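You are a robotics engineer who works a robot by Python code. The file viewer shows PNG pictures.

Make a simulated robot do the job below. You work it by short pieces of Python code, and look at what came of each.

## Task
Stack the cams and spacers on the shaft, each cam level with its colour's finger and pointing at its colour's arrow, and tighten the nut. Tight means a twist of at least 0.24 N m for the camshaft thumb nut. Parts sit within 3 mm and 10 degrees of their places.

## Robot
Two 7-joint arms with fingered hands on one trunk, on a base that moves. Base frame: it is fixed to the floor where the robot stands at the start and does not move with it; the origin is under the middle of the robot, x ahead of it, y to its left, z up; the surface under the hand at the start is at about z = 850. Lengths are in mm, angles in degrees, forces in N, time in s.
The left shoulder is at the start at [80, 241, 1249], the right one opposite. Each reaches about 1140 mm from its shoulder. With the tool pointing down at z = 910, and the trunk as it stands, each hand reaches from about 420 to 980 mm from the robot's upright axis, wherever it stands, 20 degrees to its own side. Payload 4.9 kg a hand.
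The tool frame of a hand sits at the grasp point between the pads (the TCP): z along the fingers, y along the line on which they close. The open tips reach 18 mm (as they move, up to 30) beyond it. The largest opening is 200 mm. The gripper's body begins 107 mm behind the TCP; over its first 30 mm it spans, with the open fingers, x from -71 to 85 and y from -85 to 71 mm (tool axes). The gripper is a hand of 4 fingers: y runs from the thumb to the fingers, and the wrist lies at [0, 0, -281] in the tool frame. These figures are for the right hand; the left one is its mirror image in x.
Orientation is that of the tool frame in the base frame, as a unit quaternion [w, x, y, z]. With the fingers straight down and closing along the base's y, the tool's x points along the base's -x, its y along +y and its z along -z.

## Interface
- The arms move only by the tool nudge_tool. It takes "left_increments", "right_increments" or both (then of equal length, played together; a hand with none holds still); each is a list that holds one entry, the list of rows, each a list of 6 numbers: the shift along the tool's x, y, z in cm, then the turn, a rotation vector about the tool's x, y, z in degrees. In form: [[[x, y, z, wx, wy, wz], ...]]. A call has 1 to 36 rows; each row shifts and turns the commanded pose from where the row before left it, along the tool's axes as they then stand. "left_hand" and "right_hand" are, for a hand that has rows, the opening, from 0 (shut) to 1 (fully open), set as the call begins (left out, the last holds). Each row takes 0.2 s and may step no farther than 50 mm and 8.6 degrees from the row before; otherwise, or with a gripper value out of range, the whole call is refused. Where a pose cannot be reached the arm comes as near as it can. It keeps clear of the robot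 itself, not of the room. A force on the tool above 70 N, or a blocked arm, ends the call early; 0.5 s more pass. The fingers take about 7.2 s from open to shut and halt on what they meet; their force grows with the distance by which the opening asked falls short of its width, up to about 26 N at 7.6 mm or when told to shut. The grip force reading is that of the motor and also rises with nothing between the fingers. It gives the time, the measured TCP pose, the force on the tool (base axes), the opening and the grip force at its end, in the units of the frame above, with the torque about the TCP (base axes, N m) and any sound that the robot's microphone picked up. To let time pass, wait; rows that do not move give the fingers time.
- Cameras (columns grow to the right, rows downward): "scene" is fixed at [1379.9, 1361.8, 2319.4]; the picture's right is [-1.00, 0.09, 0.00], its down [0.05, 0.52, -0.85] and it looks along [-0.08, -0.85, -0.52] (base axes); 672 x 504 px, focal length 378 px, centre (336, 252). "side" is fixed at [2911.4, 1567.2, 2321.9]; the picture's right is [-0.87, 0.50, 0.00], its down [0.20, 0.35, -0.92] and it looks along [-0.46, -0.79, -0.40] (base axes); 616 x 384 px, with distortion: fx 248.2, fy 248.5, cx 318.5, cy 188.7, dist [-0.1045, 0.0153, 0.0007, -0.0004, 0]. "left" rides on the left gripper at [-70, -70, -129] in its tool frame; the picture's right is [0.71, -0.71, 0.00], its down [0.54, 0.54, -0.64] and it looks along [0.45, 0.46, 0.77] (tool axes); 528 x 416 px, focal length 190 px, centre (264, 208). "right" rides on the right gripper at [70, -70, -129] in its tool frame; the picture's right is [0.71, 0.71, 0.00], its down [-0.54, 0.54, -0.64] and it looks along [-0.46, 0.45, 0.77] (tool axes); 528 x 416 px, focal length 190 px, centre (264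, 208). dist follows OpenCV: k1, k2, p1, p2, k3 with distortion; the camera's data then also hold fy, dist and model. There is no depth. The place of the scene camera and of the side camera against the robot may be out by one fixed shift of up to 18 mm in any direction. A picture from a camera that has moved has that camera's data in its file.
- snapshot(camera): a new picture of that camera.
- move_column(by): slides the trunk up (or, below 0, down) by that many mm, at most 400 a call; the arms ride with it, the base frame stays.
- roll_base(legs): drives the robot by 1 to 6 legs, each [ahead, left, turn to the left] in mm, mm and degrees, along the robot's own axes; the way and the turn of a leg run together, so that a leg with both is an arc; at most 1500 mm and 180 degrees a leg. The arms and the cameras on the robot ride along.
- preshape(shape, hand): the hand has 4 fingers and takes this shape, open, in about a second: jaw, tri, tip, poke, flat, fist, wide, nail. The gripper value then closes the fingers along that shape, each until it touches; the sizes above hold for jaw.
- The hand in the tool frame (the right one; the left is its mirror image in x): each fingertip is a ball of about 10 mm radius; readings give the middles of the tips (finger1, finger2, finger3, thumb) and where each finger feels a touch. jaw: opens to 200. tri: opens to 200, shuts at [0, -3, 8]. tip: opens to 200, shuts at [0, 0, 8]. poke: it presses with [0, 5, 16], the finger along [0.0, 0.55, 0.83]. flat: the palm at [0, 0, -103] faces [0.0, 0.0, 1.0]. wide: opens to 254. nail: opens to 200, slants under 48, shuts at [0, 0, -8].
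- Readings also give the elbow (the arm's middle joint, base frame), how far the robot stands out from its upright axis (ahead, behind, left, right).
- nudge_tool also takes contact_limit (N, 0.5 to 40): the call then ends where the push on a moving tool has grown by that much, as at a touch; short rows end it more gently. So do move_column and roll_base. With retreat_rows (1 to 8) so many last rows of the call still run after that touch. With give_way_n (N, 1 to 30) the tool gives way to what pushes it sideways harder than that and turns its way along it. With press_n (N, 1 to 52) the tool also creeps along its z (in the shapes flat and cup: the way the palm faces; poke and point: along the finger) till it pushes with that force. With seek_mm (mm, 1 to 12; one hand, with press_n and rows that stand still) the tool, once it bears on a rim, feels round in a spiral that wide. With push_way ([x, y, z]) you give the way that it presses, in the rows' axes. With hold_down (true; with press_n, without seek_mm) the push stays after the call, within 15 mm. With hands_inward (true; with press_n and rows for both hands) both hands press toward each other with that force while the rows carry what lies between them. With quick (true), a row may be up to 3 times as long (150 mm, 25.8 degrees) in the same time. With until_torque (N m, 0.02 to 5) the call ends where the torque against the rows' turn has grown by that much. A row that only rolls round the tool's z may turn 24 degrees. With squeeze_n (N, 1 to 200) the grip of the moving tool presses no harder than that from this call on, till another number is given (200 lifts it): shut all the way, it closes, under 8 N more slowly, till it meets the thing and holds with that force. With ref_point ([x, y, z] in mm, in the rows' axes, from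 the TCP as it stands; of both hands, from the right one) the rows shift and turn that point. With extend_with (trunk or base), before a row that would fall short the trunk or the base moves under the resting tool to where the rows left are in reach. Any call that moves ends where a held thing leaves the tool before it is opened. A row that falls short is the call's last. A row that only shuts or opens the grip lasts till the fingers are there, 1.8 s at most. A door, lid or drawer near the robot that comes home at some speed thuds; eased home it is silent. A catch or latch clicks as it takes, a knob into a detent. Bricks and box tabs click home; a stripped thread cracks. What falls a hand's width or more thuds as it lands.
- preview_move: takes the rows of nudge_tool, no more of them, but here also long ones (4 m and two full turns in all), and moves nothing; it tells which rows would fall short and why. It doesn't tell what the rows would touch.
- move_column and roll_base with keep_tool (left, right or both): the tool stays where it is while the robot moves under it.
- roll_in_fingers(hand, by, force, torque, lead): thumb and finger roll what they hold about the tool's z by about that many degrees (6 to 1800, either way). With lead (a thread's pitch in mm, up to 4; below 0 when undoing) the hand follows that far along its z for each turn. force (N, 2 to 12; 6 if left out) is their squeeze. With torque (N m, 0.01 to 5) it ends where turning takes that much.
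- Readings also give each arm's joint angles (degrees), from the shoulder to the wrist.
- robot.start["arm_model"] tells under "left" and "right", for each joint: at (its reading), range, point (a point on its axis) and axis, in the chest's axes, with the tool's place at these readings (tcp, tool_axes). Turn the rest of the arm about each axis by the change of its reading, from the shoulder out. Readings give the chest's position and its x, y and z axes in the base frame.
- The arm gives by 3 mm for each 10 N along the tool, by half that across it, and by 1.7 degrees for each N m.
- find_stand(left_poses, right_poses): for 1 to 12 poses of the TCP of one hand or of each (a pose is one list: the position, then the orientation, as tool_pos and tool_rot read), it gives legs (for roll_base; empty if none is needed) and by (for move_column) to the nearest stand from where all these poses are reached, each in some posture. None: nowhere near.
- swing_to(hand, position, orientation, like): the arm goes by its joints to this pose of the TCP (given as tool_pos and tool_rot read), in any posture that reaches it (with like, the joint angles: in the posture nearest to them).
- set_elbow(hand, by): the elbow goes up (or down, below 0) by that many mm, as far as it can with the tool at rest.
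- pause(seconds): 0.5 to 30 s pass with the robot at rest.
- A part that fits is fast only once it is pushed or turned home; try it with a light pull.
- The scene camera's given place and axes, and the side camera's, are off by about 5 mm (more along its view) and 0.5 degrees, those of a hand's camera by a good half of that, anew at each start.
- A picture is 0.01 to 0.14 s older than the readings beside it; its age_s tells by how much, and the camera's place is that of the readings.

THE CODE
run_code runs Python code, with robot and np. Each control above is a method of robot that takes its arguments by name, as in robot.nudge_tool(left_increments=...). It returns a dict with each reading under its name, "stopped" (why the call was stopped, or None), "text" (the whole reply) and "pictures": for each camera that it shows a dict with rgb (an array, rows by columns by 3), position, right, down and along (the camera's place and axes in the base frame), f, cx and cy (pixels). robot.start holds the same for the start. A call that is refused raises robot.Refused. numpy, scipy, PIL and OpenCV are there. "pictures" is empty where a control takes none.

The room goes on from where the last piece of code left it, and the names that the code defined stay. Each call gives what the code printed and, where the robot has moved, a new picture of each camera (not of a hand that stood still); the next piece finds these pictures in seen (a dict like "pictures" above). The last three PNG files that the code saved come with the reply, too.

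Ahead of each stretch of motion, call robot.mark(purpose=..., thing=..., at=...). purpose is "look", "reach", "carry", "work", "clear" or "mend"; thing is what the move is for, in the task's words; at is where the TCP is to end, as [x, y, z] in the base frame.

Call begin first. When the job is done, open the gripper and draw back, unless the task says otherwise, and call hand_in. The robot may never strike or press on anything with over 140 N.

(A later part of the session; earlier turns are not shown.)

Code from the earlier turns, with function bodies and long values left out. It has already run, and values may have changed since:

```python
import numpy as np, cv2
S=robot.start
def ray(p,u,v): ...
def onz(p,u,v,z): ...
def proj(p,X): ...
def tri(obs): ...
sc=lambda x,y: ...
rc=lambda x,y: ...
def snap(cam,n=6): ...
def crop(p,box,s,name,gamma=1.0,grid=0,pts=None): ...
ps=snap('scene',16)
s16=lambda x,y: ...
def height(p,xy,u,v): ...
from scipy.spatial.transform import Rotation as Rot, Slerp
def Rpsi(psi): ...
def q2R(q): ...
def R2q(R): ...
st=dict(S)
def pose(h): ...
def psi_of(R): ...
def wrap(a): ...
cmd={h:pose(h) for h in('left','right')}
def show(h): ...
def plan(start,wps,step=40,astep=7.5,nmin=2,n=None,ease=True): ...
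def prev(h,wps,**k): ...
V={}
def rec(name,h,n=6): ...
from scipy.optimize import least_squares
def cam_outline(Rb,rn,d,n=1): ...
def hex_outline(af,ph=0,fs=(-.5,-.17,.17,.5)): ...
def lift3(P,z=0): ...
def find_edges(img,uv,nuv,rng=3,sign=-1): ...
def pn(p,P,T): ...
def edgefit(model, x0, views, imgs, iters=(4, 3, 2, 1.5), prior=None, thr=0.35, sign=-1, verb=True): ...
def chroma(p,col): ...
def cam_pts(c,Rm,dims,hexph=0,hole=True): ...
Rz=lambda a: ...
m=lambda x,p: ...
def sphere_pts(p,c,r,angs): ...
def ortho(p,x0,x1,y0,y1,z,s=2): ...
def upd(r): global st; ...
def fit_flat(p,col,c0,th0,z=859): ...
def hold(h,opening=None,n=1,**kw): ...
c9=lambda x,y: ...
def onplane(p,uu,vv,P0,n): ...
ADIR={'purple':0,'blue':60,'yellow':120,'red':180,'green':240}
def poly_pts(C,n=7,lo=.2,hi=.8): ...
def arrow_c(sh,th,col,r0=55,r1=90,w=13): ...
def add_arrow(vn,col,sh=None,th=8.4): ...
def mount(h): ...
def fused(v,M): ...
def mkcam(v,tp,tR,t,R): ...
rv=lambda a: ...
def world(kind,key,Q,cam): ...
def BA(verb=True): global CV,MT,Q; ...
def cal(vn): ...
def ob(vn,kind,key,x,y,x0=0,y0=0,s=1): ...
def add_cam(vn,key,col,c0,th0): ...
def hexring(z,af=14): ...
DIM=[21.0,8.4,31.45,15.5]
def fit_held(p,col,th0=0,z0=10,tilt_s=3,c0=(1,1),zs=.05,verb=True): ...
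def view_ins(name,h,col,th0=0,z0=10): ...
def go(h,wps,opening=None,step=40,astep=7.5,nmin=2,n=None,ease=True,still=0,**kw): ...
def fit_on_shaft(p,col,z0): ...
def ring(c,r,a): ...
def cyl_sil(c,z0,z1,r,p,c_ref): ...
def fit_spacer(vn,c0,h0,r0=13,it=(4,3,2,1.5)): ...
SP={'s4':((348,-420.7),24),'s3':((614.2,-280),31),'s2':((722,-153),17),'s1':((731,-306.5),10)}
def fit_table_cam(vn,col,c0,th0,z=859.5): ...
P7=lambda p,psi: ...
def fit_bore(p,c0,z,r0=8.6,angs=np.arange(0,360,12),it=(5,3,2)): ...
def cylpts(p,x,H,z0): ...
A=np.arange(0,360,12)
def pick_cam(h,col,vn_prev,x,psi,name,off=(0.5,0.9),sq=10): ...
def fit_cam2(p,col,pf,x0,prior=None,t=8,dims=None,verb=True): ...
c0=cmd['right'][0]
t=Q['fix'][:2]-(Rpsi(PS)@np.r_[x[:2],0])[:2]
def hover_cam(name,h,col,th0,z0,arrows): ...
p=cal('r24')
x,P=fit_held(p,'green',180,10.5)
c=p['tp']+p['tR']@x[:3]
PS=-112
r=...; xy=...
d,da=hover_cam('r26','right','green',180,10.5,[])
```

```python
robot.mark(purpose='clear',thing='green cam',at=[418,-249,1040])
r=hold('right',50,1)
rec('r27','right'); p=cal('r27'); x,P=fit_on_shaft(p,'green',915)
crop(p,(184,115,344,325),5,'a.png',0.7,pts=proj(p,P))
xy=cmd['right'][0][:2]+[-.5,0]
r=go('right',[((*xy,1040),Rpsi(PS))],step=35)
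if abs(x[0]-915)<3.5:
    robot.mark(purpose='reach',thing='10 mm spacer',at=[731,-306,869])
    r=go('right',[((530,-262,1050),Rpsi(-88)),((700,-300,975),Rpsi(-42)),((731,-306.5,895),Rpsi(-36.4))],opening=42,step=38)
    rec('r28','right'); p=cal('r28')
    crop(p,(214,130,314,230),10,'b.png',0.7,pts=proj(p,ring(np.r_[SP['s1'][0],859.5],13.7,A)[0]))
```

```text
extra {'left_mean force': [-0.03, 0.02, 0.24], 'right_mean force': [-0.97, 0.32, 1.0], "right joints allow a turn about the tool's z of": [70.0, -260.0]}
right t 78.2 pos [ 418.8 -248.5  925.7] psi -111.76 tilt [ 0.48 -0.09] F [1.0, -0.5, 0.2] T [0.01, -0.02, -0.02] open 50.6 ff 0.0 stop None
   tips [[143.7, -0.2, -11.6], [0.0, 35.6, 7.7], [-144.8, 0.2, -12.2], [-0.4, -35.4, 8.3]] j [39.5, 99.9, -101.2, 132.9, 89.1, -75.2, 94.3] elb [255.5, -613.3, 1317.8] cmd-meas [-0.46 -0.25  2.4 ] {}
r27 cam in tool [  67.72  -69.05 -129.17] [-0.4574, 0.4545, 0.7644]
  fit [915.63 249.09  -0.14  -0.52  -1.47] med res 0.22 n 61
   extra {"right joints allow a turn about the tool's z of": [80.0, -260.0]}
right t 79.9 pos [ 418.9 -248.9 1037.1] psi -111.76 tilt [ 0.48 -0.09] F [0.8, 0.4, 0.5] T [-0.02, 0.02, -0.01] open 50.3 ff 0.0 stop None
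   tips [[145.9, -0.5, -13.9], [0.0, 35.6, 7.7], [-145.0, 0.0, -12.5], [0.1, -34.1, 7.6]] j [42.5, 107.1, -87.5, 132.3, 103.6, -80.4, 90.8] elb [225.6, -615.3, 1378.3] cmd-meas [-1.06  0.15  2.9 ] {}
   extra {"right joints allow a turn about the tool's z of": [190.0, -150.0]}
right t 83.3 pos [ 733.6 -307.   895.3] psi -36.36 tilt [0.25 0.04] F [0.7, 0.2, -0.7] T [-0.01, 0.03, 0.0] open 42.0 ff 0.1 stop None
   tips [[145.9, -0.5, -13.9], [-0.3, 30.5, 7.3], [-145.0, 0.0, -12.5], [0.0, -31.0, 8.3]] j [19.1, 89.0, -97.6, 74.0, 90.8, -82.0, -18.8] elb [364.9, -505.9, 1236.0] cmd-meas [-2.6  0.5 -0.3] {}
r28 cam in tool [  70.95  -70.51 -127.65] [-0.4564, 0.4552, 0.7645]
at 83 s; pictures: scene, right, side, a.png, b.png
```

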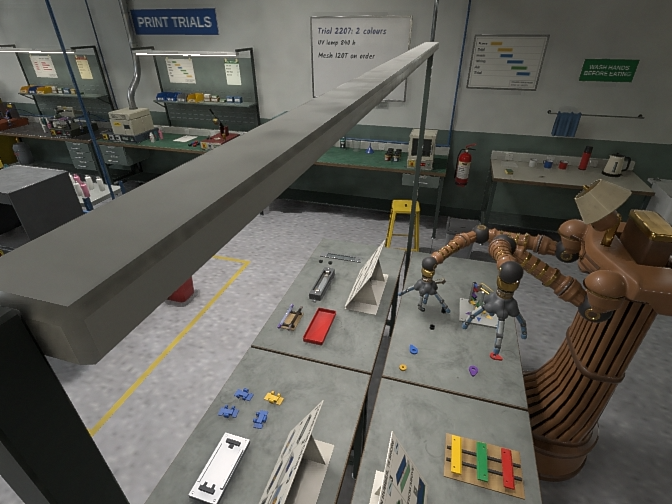

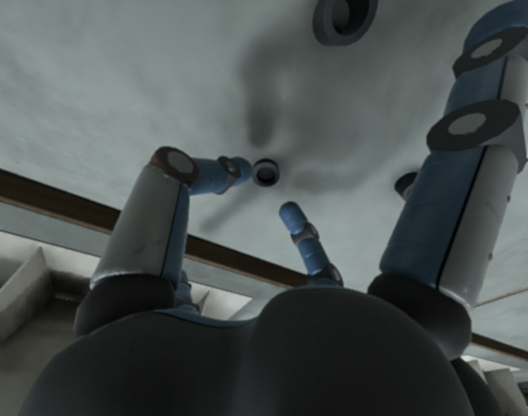

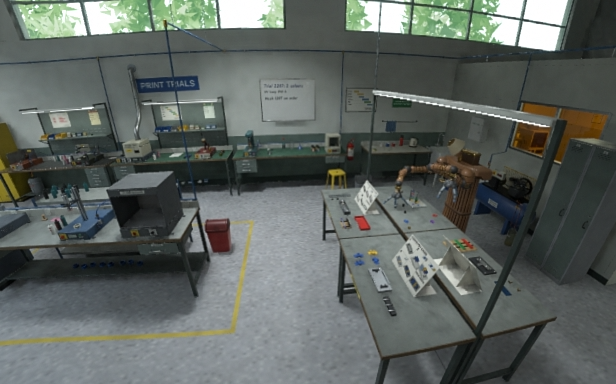

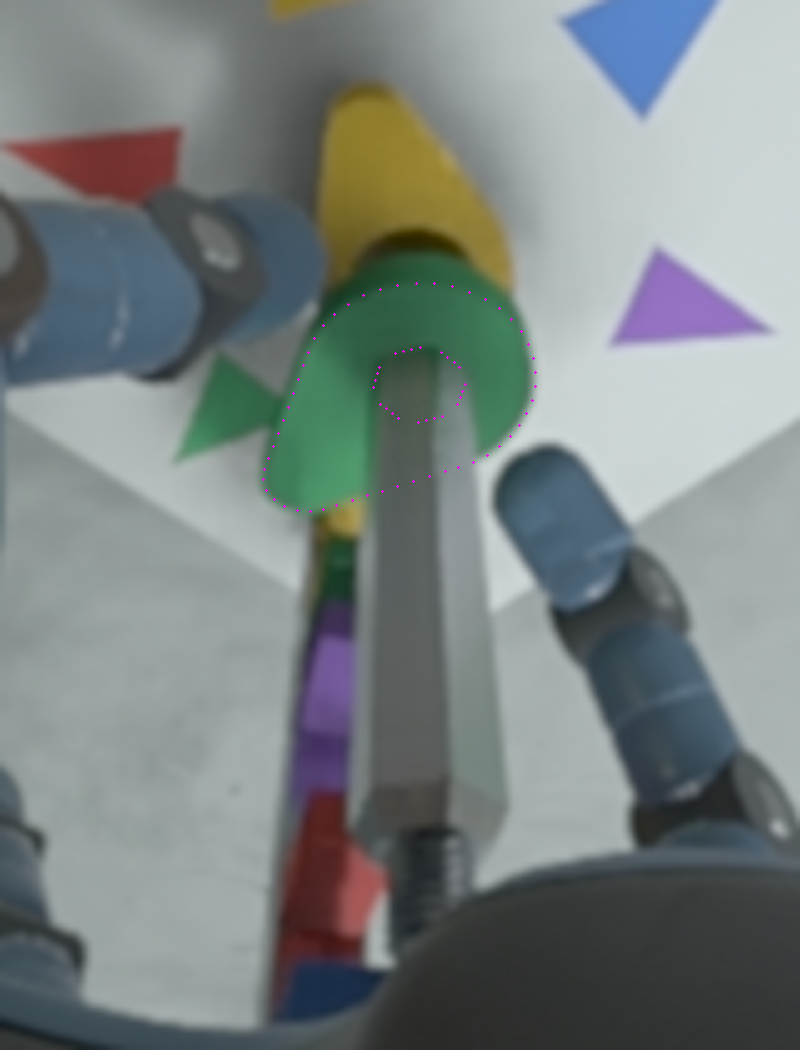

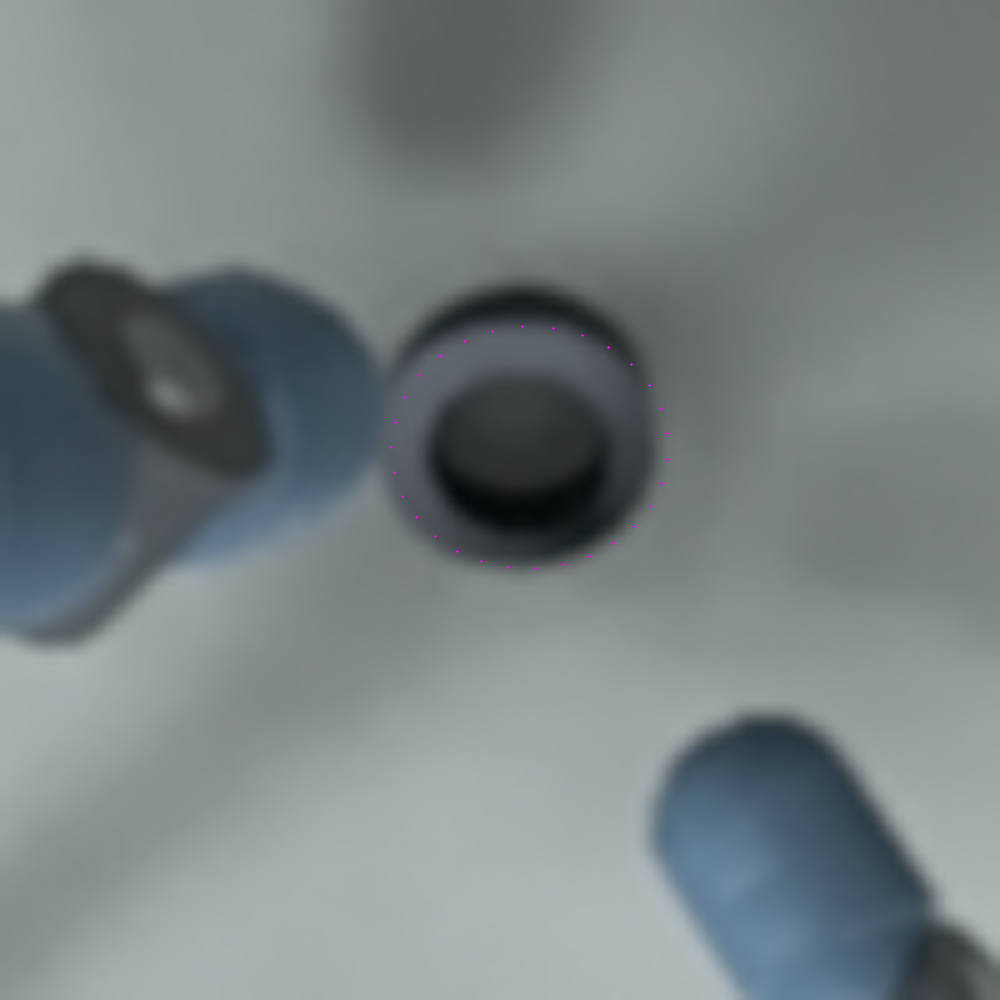

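```python
PS=-36.4
x=fit_bore(p,SP['s1'][0],859.5); d=x[:2]-(Rpsi(PS)@np.array([.3,1.,0]))[:2]-p['tp'][:2]; print(d)
xy=cmd['right'][0][:2]+d
r=go('right',[((*xy,886),Rpsi(PS)),((*xy,866),Rpsi(PS))],n=10,ease=False,contact_limit=2.5)
rec('r29','right'); p=cal('r29'); x=fit_bore(p,x,859.5); ct=p['tR'].T@(np.r_[x[:2],859.5]-p['tp']); print('in tool',ct)
if np.abs(ct[:2]-[.3,1]).max()<1.7 and abs(x[2]-8.8)<.7 and p['tp'][2]<871:
    r=hold('right',0,1,squeeze_n=10)
    rec('r30','right'); p=cal('r30'); x=fit_bore(p,x,859.5); ct=p['tR'].T@(np.r_[x[:2],859.5]-p['tp']); print('in tool',ct)
crop(p,(214,140,314,240),10,'a.png',0.7)
```

```text
fit [ 731.38 -307.48    9.19] med res 0.04 n 27
[-1.77 -1.65]
   extra {"right joints allow a turn about the tool's z of": [190.0, -150.0], 'stopped in row 10 (right hand)': "the force on the tool changed by as much as was asked; the commanded pose now lies on the row's line, as far along as the tool got"}
right t 85.9 pos [ 730.4 -307.6  869.5] psi -36.36 tilt [ 0.44 -0.14] F [-0.7, 0.7, 0.7] T [-0.02, 0.03, -0.03] open 42.2 ff 0.2 stop stopped in row 10 (right hand): the force on the tool changed by as much as was asked; the commanded pose now lies on the row's line, as far along as the tool got
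   tips [[145.9, -0.5, -13.9], [-0.2, 30.0, 8.2], [-145.0, 0.0, -12.5], [0.0, -31.0, 8.3]] j [19.2, 87.0, -98.2, 73.8, 89.0, -80.8, -18.8] elb [365.5, -505.8, 1216.7] cmd-meas [-1.17 -0.55  0.  ] {}
r29 cam in tool [  69.86  -69.59 -129.01] [-0.4521, 0.4563, 0.7664]
  fit [ 731.09 -307.17    9.2 ] med res 0.10 n 24
in tool [-0.63  0.54 10.43]
   extra {'left_mean force': [0.08, 0.17, -0.2], 'right_mean force': [0.29, 0.17, 0.62], "right joints allow a turn about the tool's z of": [190.0, -150.0]}
right t 87.6 pos [ 730.1 -306.6  869.5] psi -36.36 tilt [ 0.47 -0.03] F [-0.2, -0.1, -0.4] T [0.01, 0.0, 0.0] open 23.8 ff 9.6 stop None
   tips [[130.8, -0.2, -2.7], [1.9, 20.6, 8.3], [-130.1, -0.1, -1.7], [0.1, -20.7, 6.8]] j [19.3, 87.0, -98.2, 74.0, 88.9, -80.8, -18.6] elb [363.0, -505.0, 1214.9] cmd-meas [-0.87 -1.55  0.  ] {'right_touch': [None, [2.2, 12.3, 9.1], None, [-0.4, -14.5, 9.1]]}
r30 cam in tool [  69.03  -71.29 -127.1 ] [-0.4543, 0.4542, 0.7664]
  fit [ 730.38 -307.39    9.2 ] med res 0.15 n 22
in tool [-0.52  0.22  9.49]
at 88 s; pictures: scene, right, side, a.png
```

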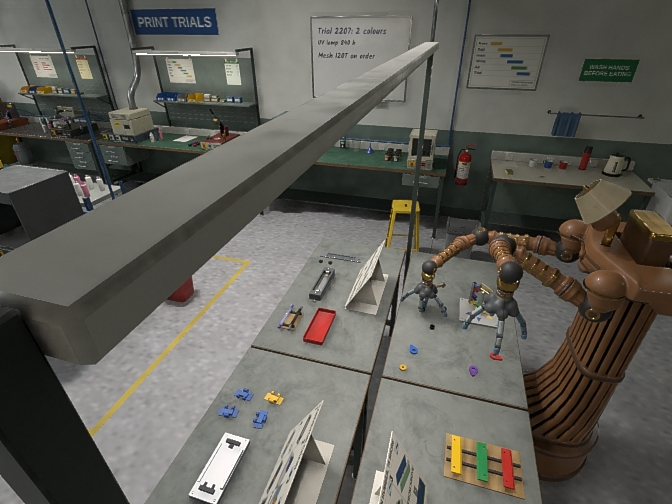

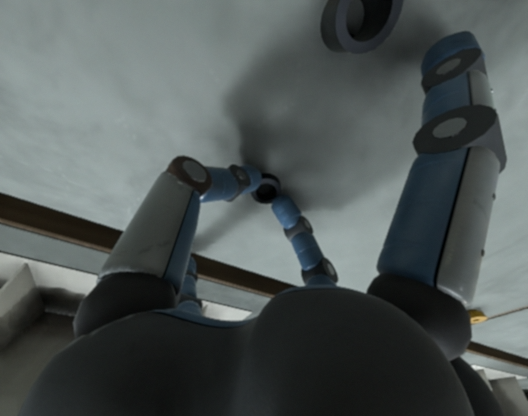

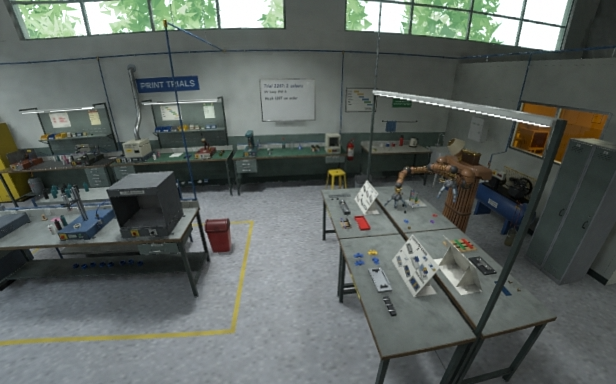

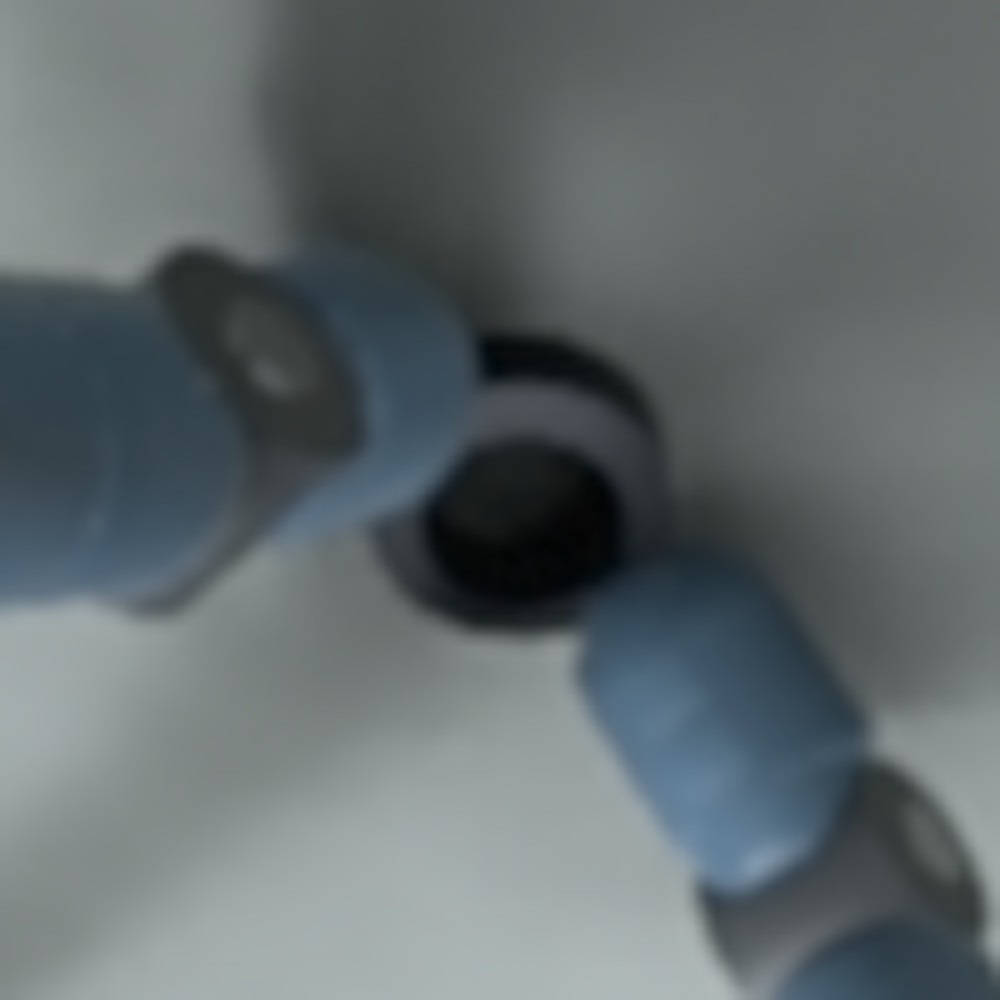

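```python
robot.mark(purpose='carry',thing='10 mm spacer',at=[420,-248,936])
c0=cmd['right'][0]; t=np.array([419.9,-247.8])
r=go('right',[(c0+[0,0,55],Rpsi(PS)),((665,-293,1020),Rpsi(PS)),((520,-262,1058),Rpsi(PS)),((*t,1041),Rpsi(PS))],step=35)
def hover_sp(name,ct,arrows=['red','yellow','blue','green']):
    rec(name,'right')
    for c in arrows: add_arrow(name,c,Q['fix'][:3])
    if arrows: BA(False)
    p=cal(name); c=p['tp']+p['tR']@ct
    dd=p['position'][:2]-c[:2]; a=np.degrees(np.arctan2(dd[1],dd[0]))
    x=fit_bore(p,c,c[2],angs=a+np.linspace(75,285,22),it=(3,2))
    c=np.r_[x[:2],c[2]]; print('in tool',p['tR'].T@(c-p['tp']),'to go',Q['fix'][:2]-c[:2])
    crop(p,(224,140,314,230),11,'a.png',0.6,pts=proj(p,np.r_[ring(c,8.9,A)[0],ring(c,13.7,A)[0],hexring(945),hexring(996)]))
    return Q['fix'][:2]-c[:2]
d=hover_sp('r31',ct,['red','yellow','blue'])
```

```text
extra {"right joints allow a turn about the tool's z of": [160.0, -190.0]}
right t 91.1 pos [ 419.2 -248.5 1038.7] psi -36.36 tilt [ 0.33 -0.11] F [0.0, 0.6, 0.0] T [-0.01, 0.02, 0.03] open 23.8 ff 9.8 stop None
   tips [[115.6, -0.2, 5.8], [1.0, 20.3, 8.0], [-115.7, 0.0, 6.0], [0.1, -20.7, 6.8]] j [41.7, 100.8, -84.1, 131.8, 101.4, -87.1, 16.8] elb [237.4, -621.8, 1331.1] cmd-meas [0.7 0.7 2.3] {'right_touch': [None, [1.1, 13.7, 8.4], None, [-0.3, -14.7, 9.0]]}
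r31 cam in tool [  68.21  -68.53 -129.52] [-0.454, 0.4558, 0.7656]
r31 red [1.13 3.65 2.61 3.67 2.5  4.39]
r31 yellow [0.33 2.98 1.14 1.91 1.86 1.72]
r31 blue [-0.47  3.02 -0.89  1.53 -0.71  1.45]
rms 0.8675029629733481 [(('r9', 'arrow', ('green', 0)), [-2.9, 0.9]), (('r0', 'arrow', ('purple', 2)), [-2.8, 0.6]), (('r8', 'post', (1, -1, 1)), [-0.8, -2.7]), (('r1', 'post', (0, -1, 1)), [2.9, -0.5]), (('r2', 'tip', 3), [0.5, 2.9]), (('r12', 'arrow', ('green', 0)), [-2.5, 0.1]), (('r14', 'fing', (3, 1)), [-0.7, -3.8])]
  fit [ 420.9  -249.67    9.09] med res 0.09 n 18
in tool [-0.87 -0.31  9.49] to go [-0.24  1.41]
at 91 s; pictures: scene, right, side, a.png
```

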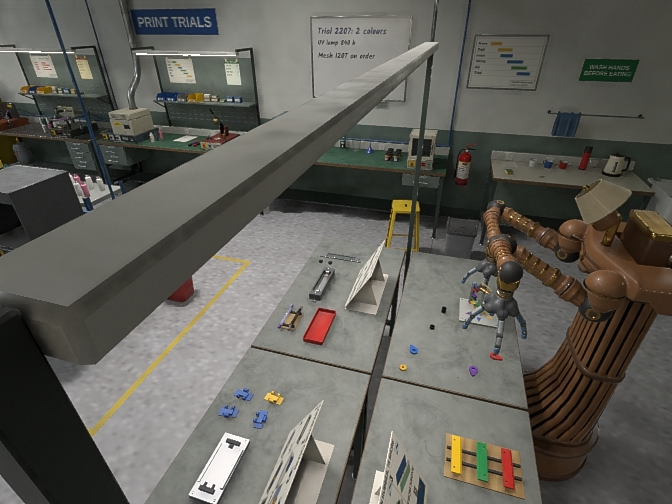

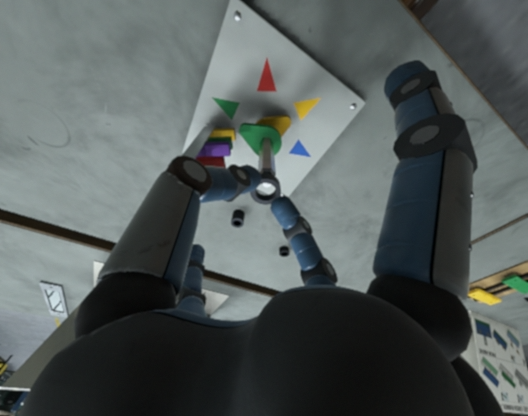

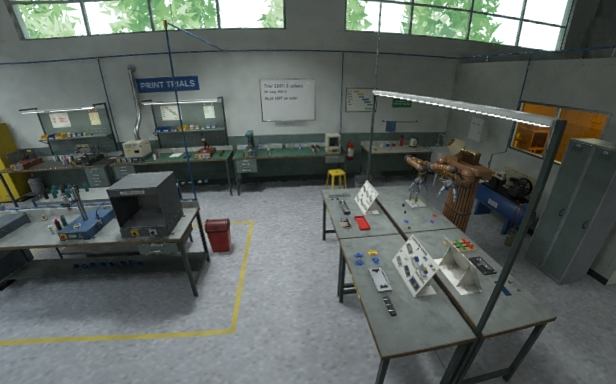

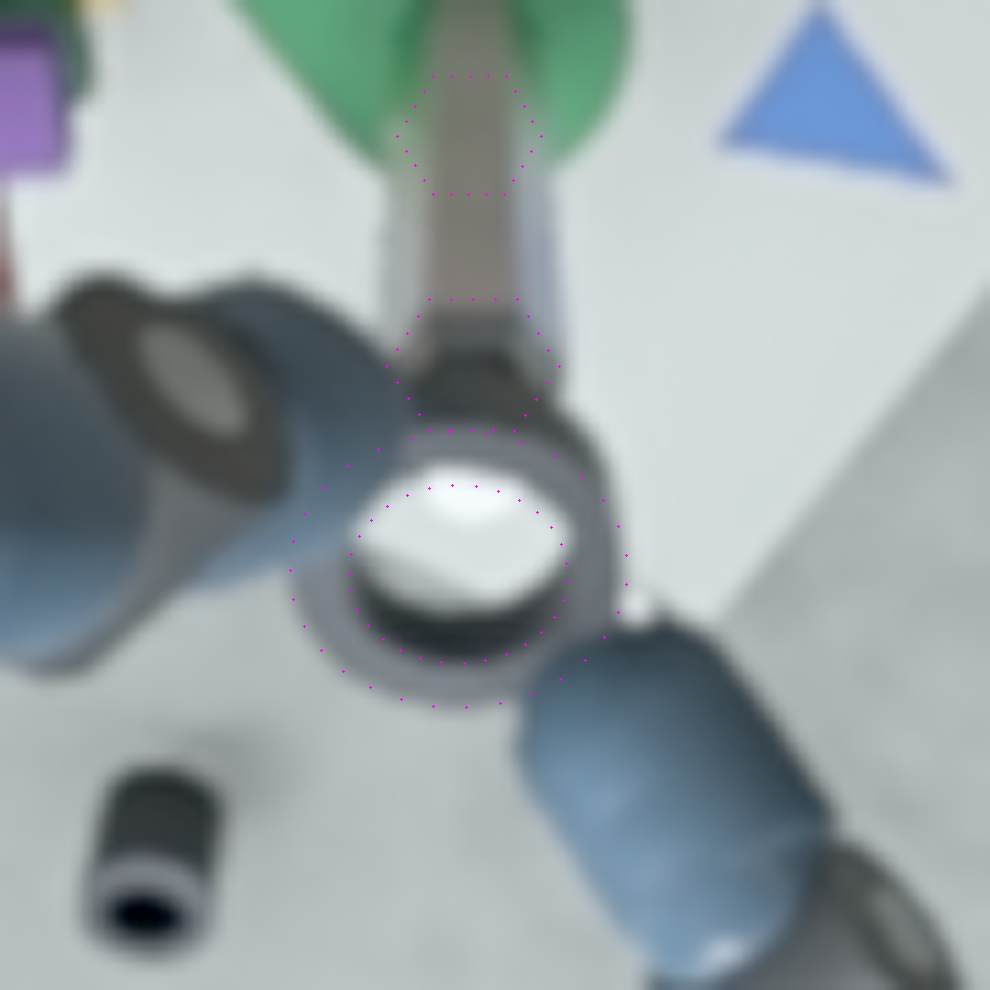

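```python
xy=cmd['right'][0][:2]+[-0.3,0.9]
r=go('right',[((*xy,1035),Rpsi(PS)),((*xy,1000),Rpsi(PS))],n=11,ease=False,contact_limit=6)
assert not r['stopped']
F=np.array(st['right_force'][:2]); xy=xy+np.where(np.abs(F)>1.2,0.3*F,0)
r=go('right',[((*xy,990),Rpsi(PS)),((*xy,938),Rpsi(PS))],n=13,ease=False,contact_limit=6)
assert st['right_tool_pos'][2]<942
robot.mark(purpose='clear',thing='10 mm spacer',at=[xy[0],xy[1],1040])
r=hold('right',40,1)
rec('r32','right'); p=cal('r32')
crop(p,(184,130,344,290),6,'a.png',0.7,pts=proj(p,ring(np.r_[Q['fix'][:2],925.5],13.7,A)[0]))
r=go('right',[((*xy,1043),Rpsi(PS))],step=35)
l1=cal('l1')
xp,P1=fit_table_cam('l1','purple',onz(l1,313,41,859.5)[:2],68); xr,P2=fit_table_cam('l1','red',onz(l1,392,34,859.5)[:2],137)
crop(l1,(280,10,420,80),7,'b.png',0.8,pts=proj(l1,np.r_[P1,P2]))
prev('left',[((865,4,897),Rpsi(-87))])
prev('right',[((520,-60,1000),Rpsi(0)),((610,150,897),Rpsi(35))])
```

```text
extra {"right joints allow a turn about the tool's z of": [160.0, -190.0]}
right t 93.8 pos [ 420.1 -247.8  998.3] psi -36.47 tilt [ 0.11 -0.04] F [0.0, 0.5, 0.1] T [0.03, 0.03, -0.01] open 24.1 ff 10.0 stop None
   tips [[115.6, -0.2, 5.8], [1.0, 20.3, 8.0], [-115.7, 0.0, 6.0], [0.1, -20.7, 6.8]] j [41.1, 97.8, -88.7, 132.6, 96.2, -85.7, 17.7] elb [240.9, -622.8, 1308.5] cmd-meas [-0.5  0.9  1.7] {'right_touch': [None, [1.1, 13.8, 8.9], None, [-0.7, -13.9, 8.8]]}
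   extra {"right joints allow a turn about the tool's z of": [150.0, -190.0]}
right t 96.9 pos [ 419.2 -246.2  936.2] psi -36.47 tilt [ 0.11 -0.04] F [-0.3, -1.1, 1.9] T [-0.04, -0.03, -0.01] open 24.1 ff 9.8 stop None
   tips [[115.6, -0.2, 5.8], [0.1, 19.0, 6.8], [-115.7, 0.0, 6.0], [0.1, -20.7, 6.8]] j [40.3, 94.5, -96.3, 132.7, 88.6, -82.3, 18.6] elb [249.1, -619.2, 1274.9] cmd-meas [ 0.4 -0.7  1.8] {'right_touch': [None, [1.1, 12.6, 8.5], None, [-1.1, -14.2, 9.6]]}
   extra {'left_mean force': [-0.23, -0.17, 0.04], 'right_mean force': [-0.02, -0.32, 1.12], "right joints allow a turn about the tool's z of": [150.0, -190.0]}
right t 98.4 pos [ 419.2 -246.   935.9] psi -36.47 tilt [ 0.11 -0.04] F [0.3, -0.3, -0.5] T [-0.01, 0.02, -0.01] open 40.7 ff 0.1 stop None
   tips [[143.3, 0.5, -12.4], [0.3, 30.0, 8.8], [-138.7, 0.1, -6.9], [0.6, -31.2, 7.8]] j [40.3, 94.5, -96.4, 132.7, 88.6, -82.3, 18.7] elb [249.1, -619.2, 1274.9] cmd-meas [ 0.4 -0.9  2.1] {'right_touch': [None, None, None, [-4.0, -33.1, 19.0]]}
r32 cam in tool [  69.69  -70.02 -128.38] [-0.453, 0.4567, 0.7656]
   extra {"right joints allow a turn about the tool's z of": [160.0, -190.0]}
right t 99.8 pos [ 418.3 -247.7 1041.1] psi -36.47 tilt [ 0.11 -0.04] F [-0.4, 0.5, 0.5] T [-0.01, 0.02, -0.02] open 39.4 ff 0.0 stop None
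   tips [[146.3, -0.4, -14.4], [0.3, 30.0, 8.8], [-145.0, 0.1, -13.0], [0.1, -29.3, 8.2]] j [41.8, 100.7, -83.6, 132.0, 101.8, -87.5, 16.9] elb [236.7, -619.7, 1331.4] cmd-meas [1.3 0.8 1.9] {}
  fit [612.32 151.22  63.75  -0.05] med res 0.01 n 40
  fit [473.9   76.39 140.13  -0.05] med res 0.09 n 49
every row is in reach
left fingertips at the last pose, as now bent (base frame): [[869.0, -105.0, 890.0], [973.0, 11.0, 890.0], [857.0, 115.0, 890.0], [753.0, -1.0, 890.0]]
every row is in reach
right fingertips at the last pose, as now bent (base frame): [[490.0, 66.0, 909.0], [593.0, 174.0, 887.0], [729.0, 233.0, 908.0], [627.0, 125.0, 887.0]]
at 100 s; pictures: scene, right, side, a.png, b.png
```

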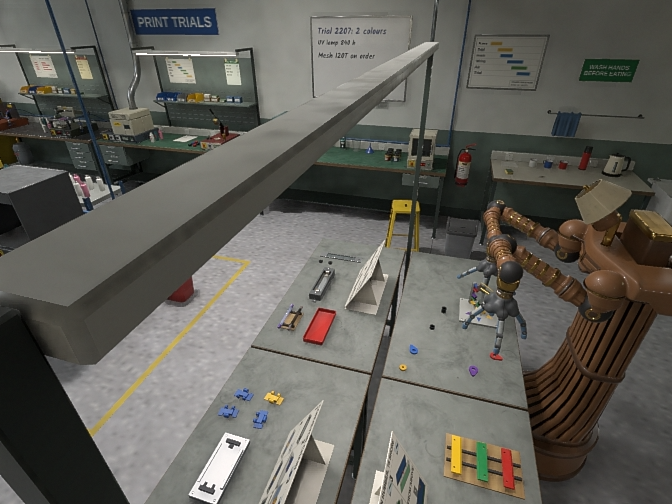

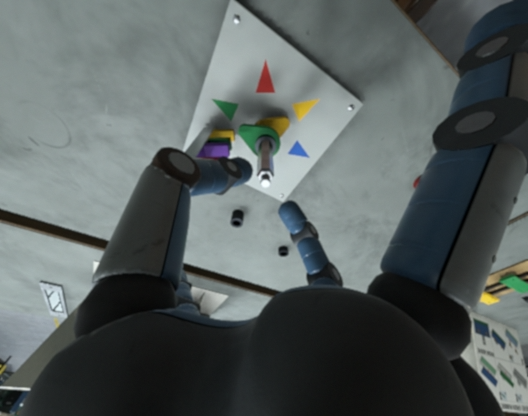

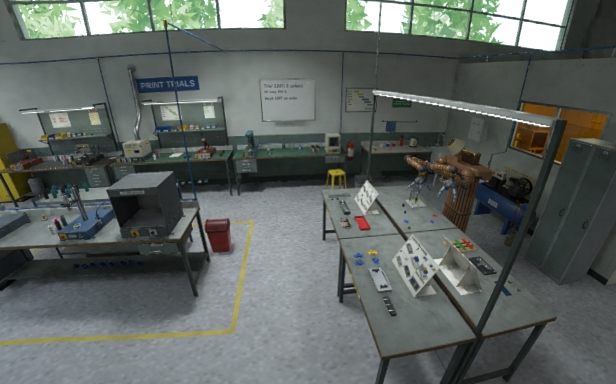

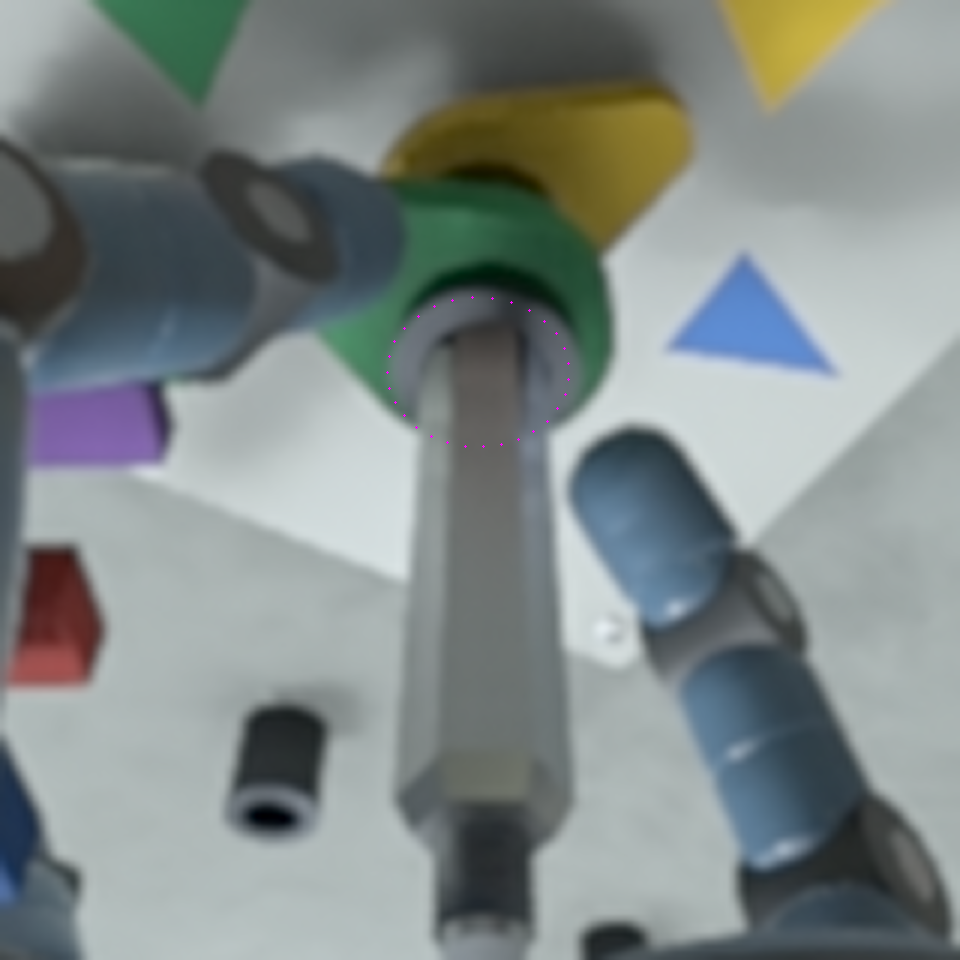

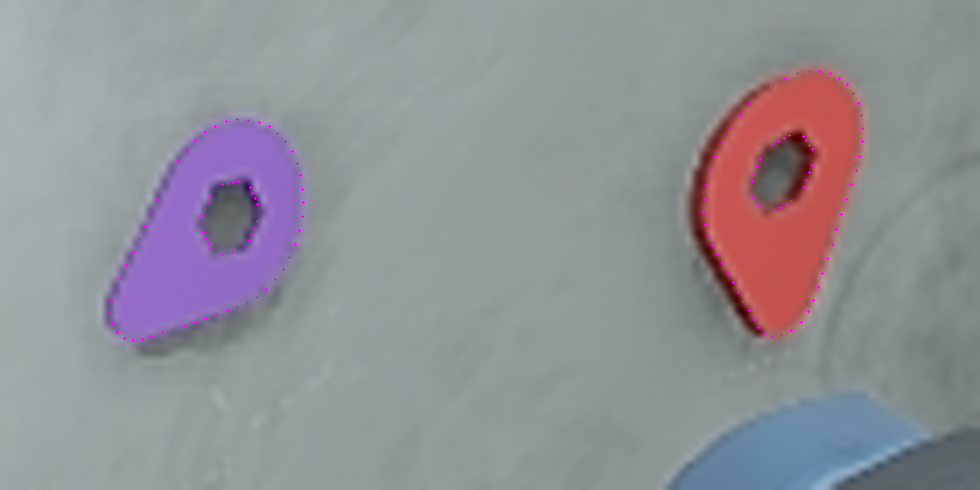

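```python
AM=S['arm_model']
def fk(h,q):
    m=AM[h]; R=np.eye(3); t=np.zeros(3); pts=[]
    for i in range(7):
        P=np.array(m['point'][i]); a=np.array(m['axis'][i]); pts.append(R@P+t)
        Ri=rv(a/np.linalg.norm(a)*(q[i]-m['at'][i])); t=t+R@(P-Ri@P); R=R@Ri
    C=np.array(st['chest axes']).T; o=np.array(st['chest position'])
    return o+C@(R@np.array(m['tcp'])+t),C@R@np.array(m['tool_axes']).T,o+np.array(pts)@C.T
for h in('left','right'):
    a=fk(h,st[h+'_joint angles']); print(a[0],st[h+'_tool_pos'],a[2][[1,3,5]].ravel())
def ik(h,p,R,q0,w=.05):
    rg=np.array(AM[h]['range']); q0=np.clip(q0,rg[:,0]+.1,rg[:,1]-.1)
    def res(q):
        a,b,_=fk(h,q); return np.r_[a-p,Rot.from_matrix(b@R.T).as_rotvec(degrees=True)*5,w*(q-q0)]
    s=least_squares(res,q0,bounds=(rg[:,0],rg[:,1])); return s.x,np.abs(s.fun[:6]).max()
print(st['chest position'])
prev('left',[((865,4,897),Rpsi(-87)),((700,-50,1040),Rpsi(-20))])
rows=plan(cmd['left'],[((865,4,897),Rpsi(-87)),((700,-50,1040),Rpsi(-20)),((421,-248,1040),Rpsi(68))],step=49,astep=8.4,ease=False); print(len(rows))
print(robot.preview_move(left_increments=[rows])['text'])
q0=np.array(st['left_joint angles'])
for P,psi in(((800,380,1150),-60),((900,400,1150),-60),((950,400,1050),-60)):
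    q,e=ik('left',np.array(P),Rpsi(psi),np.array([60,100,-80,70,100,-100,-60.])); print(P,q,e)
    for t in np.linspace(0,1,7):
        a=fk('left',q0+t*(q-q0)); print('    ',a[0],a[1][:,2],a[2][3],a[2][5])
```

```text
[ 653.62  297.19 1249.77] [657.9, 293.6, 1247.5] [ 159.27  200.78 1246.01  479.71  -62.43 1418.6   653.4   297.23 1530.48]
[ 415.02 -244.35 1044.46] [418.3, -247.7, 1041.1] [  -6.   -251.87 1246.61  237.23 -619.06 1334.62  413.27 -243.57 1325.16]
[6.2, -1.8, 1246.2]
left hand would fall short: row 24, 25, 26, 27, 28, 29, 30, 31 (row 24: the arm would meet the other arm; short by 17.0 mm and 6.0 degrees; another posture of the arm reaches the last pose; with extend_with the robot looks for a place from which the rows are in reach)
left fingertips at the last pose, as now bent (base frame): [[802.0, -87.0, 1032.0], [736.0, 54.0, 1032.0], [595.0, -12.0, 1032.0], [661.0, -153.0, 1032.0]]
50
Traceback (most recent call last):
  File "code43", line 20, in <module>
    print(robot.preview_move(left_increments=[rows])['text'])
          ~~~~~~~~~~~~~~~~~~^^^^^^^^^^^^^^^^^^^^^^^^
Refused: the rows must be a list of 1 to 36 entries
at 100 s; pictures: scene, side
```

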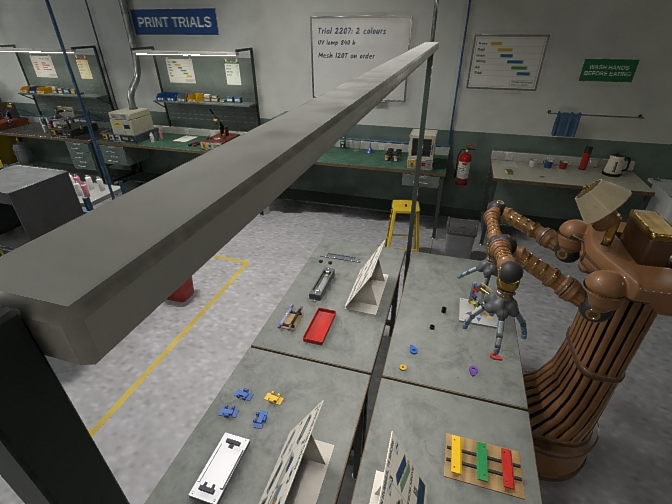

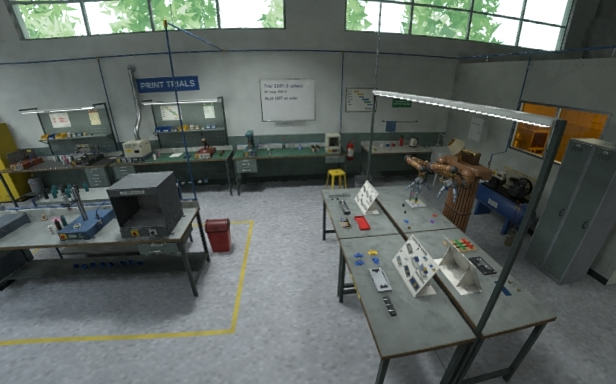

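```python
q0=np.array(st['left_joint angles'])
q,e=ik('left',np.array([421,-248,1030]),Rpsi(68),q0+[-60,0,0,0,0,0,100]); a=fk('left',q); print('inward at shaft',q,e,a[2][3])
q,e=ik('left',np.array([421,-248,1030]),Rpsi(68),np.array([20,100,-80,110,100,-90,0.])); a=fk('left',q); print('outward at shaft',q,e,a[2][3])
q,e=ik('left',np.array([865,4,870]),Rpsi(-87),np.array([20,100,-80,110,100,-90,0.])); a=fk('left',q); print('outward at blue',q,e,a[2][3])
for P,psi in(((800,380,1150),-60),((900,400,1150),-60),((950,330,1050),-60)):
    q,e=ik('left',np.array(P),Rpsi(psi),np.array([60,100,-80,70,100,-100,0.])); print(P,q,e)
    for t in np.linspace(0,1,7):
        a=fk('left',q0+t*(q-q0)); print('    ',a[0],a[1][:,2],a[2][3],a[2][5])
for nm,(u,v,z) in {'sign base near':(375,470,850),'sign top':(392,431,1130),'xylo':(446,433,860),'sign2 top':(324,400,1130),'sign3 top':(386,240,1130),'sign3 b':(345,306,850),'far edge':(381,378,850)}.items(): print(nm,onz(ps,u,v,z)+[25,30,0])
```

```text
inward at shaft [-94.95  93.85  84.07 116.54 -96.16 -93.53 156.07] 0.027788283717861424 [   8.12 -220.73 1280.81]
outward at shaft [ 15.56  94.02 -84.21 116.56  96.2  -93.44 -80.54] 0.040272023219313544 [ 600.55  124.76 1281.38]
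outward at blue [ 39.74  85.41 -96.35  73.52  87.31 -82.66  57.27] 0.02863307647221939 [ 592.57  312.   1205.29]
(800, 380, 1150) [ 77.69 104.29 -82.66  84.98 103.68 -98.35  59.26] 0.02963185766560626
     [ 653.62  297.19 1249.77] [ 0. -0. -1.] [ 479.71  -62.43 1418.6 ] [ 653.4   297.23 1530.48]
     [ 723.21  440.55 1502.35] [ 0.68  0.3  -0.66] [ 536.53   35.04 1424.77] [ 531.47  354.98 1688.67]
     [ 688.63  420.57 1780.67] [ 0.89  0.46 -0.03] [ 566.1   137.69 1425.63] [ 439.59  291.36 1789.53]
     [ 717.77  241.21 1876.56] [0.95 0.23 0.23] [ 571.54  242.28 1419.42] [ 452.47  176.79 1811.32]
     [ 849.92  130.21 1713.65] [ 0.99  0.05 -0.12] [ 552.53  347.78 1405.71] [ 571.8   114.81 1748.35]
     [ 914.2   216.19 1409.03] [ 0.68  0.12 -0.72] [ 505.22  451.05 1385.49] [ 723.93  181.44 1612.48]
     [ 800.03  380.02 1150.01] [-0. -0. -1.] [ 425.39  543.88 1361.04] [ 800.01  380.03 1430.72]
(900, 400, 1150) [  64.19  102.58  -84.66   59.16   98.15 -100.92   46.38] 0.02318978279294622
     [ 653.62  297.19 1249.77] [ 0. -0. -1.] [ 479.71  -62.43 1418.6 ] [ 653.4   297.23 1530.48]
     [ 750.79  403.8  1507.73] [ 0.67  0.28 -0.69] [ 530.36   19.8  1422.89] [ 563.38  325.34 1701.44]
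     [ 762.3   353.2  1761.13] [ 0.91  0.38 -0.16] [ 561.43  105.09 1421.69] [ 506.44  247.41 1807.39]
     [ 823.04  191.05 1818.14] [ 0.98  0.2  -0.02] [ 576.11  192.84 1413.15] [ 547.92  135.54 1823.  ]
     [ 941.88  119.62 1645.53] [ 0.93  0.1  -0.36] [ 573.99  284.52 1396.86] [ 681.85   90.26 1747.11]
     [ 988.04  222.38 1372.97] [ 0.55  0.15 -0.82] [ 550.8   380.01 1373.89] [ 832.77  179.85 1602.93]
     [ 900.01  400.01 1150.  ] [-0. -0. -1.] [ 500.74  474.7  1346.67] [ 899.99  400.01 1430.71]
(950, 330, 1050) [ 55.06  95.66 -87.77  53.39  93.16 -95.16  48.63] 0.02431494050965536
     [ 653.62  297.19 1249.77] [ 0. -0. -1.] [ 479.71  -62.43 1418.6 ] [ 653.4   297.23 1530.48]
     [ 761.48  387.57 1505.42] [ 0.65  0.3  -0.7 ] [ 528.16    7.99 1414.82] [ 577.66  304.47 1700.63]
     [ 794.77  313.85 1745.7 ] [ 0.91  0.37 -0.19] [ 561.88   81.09 1405.16] [ 539.42  210.04 1798.75]
     [ 871.67  136.97 1778.65] [ 0.98  0.17 -0.06] [ 583.37  157.75 1387.58] [ 595.67   89.03 1796.45]
     [ 990.2    56.56 1580.09] [ 0.91  0.06 -0.41] [ 591.5   240.41 1361.63] [ 734.56   38.79 1694.68]
     [1032.59  151.58 1287.88] [ 0.53  0.11 -0.84] [ 581.55  329.72 1328.6 ] [ 882.75  121.41 1523.33]
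     [ 950.    330.01 1050.  ] [ 0. -0. -1.] [ 547.49  422.15 1291.29] [ 949.98  330.01 1330.72]
sign base near [1184.76  605.34  850.  ]
sign top [1145.97  630.83 1130.  ]
xylo [865.54 486.78 860.  ]
sign2 top [1368.97  487.14 1130.  ]
sign3 top [ 901.37 -670.7  1130.  ]
sign3 b [1192.98 -379.29  850.  ]
far edge [1078.58  174.39  850.  ]
at 100 s; pictures: none, as the robot has not moved
```

```python
ps2=snap('scene',8); sd=snap('side',8)
crop(sd,(300,170,580,384),4,'a.png',0.7)
crop(V['l0'],(280,0,528,200),4,'b.png',0.7)
crop(ps2,(480,300,672,504),5,'c.png',0.6)
l0=cal('l0')
for z in(0,150,300):
    print(z,[onz(l0,u,v,z)[:2].round().tolist() for u,v in((334,78),(340,105),(360,127),(388,139),(528,172))])
```

```text
0 [[192.0, 227.0], [37.0, 278.0], [-184.0, 252.0], [-406.0, 148.0], [-1488.0, -552.0]]
150 [[235.0, 249.0], [97.0, 295.0], [-100.0, 271.0], [-298.0, 179.0], [-1262.0, -445.0]]
300 [[278.0, 271.0], [157.0, 311.0], [-16.0, 290.0], [-190.0, 209.0], [-1035.0, -338.0]]
at 100 s; pictures: a.png, b.png, c.png
```

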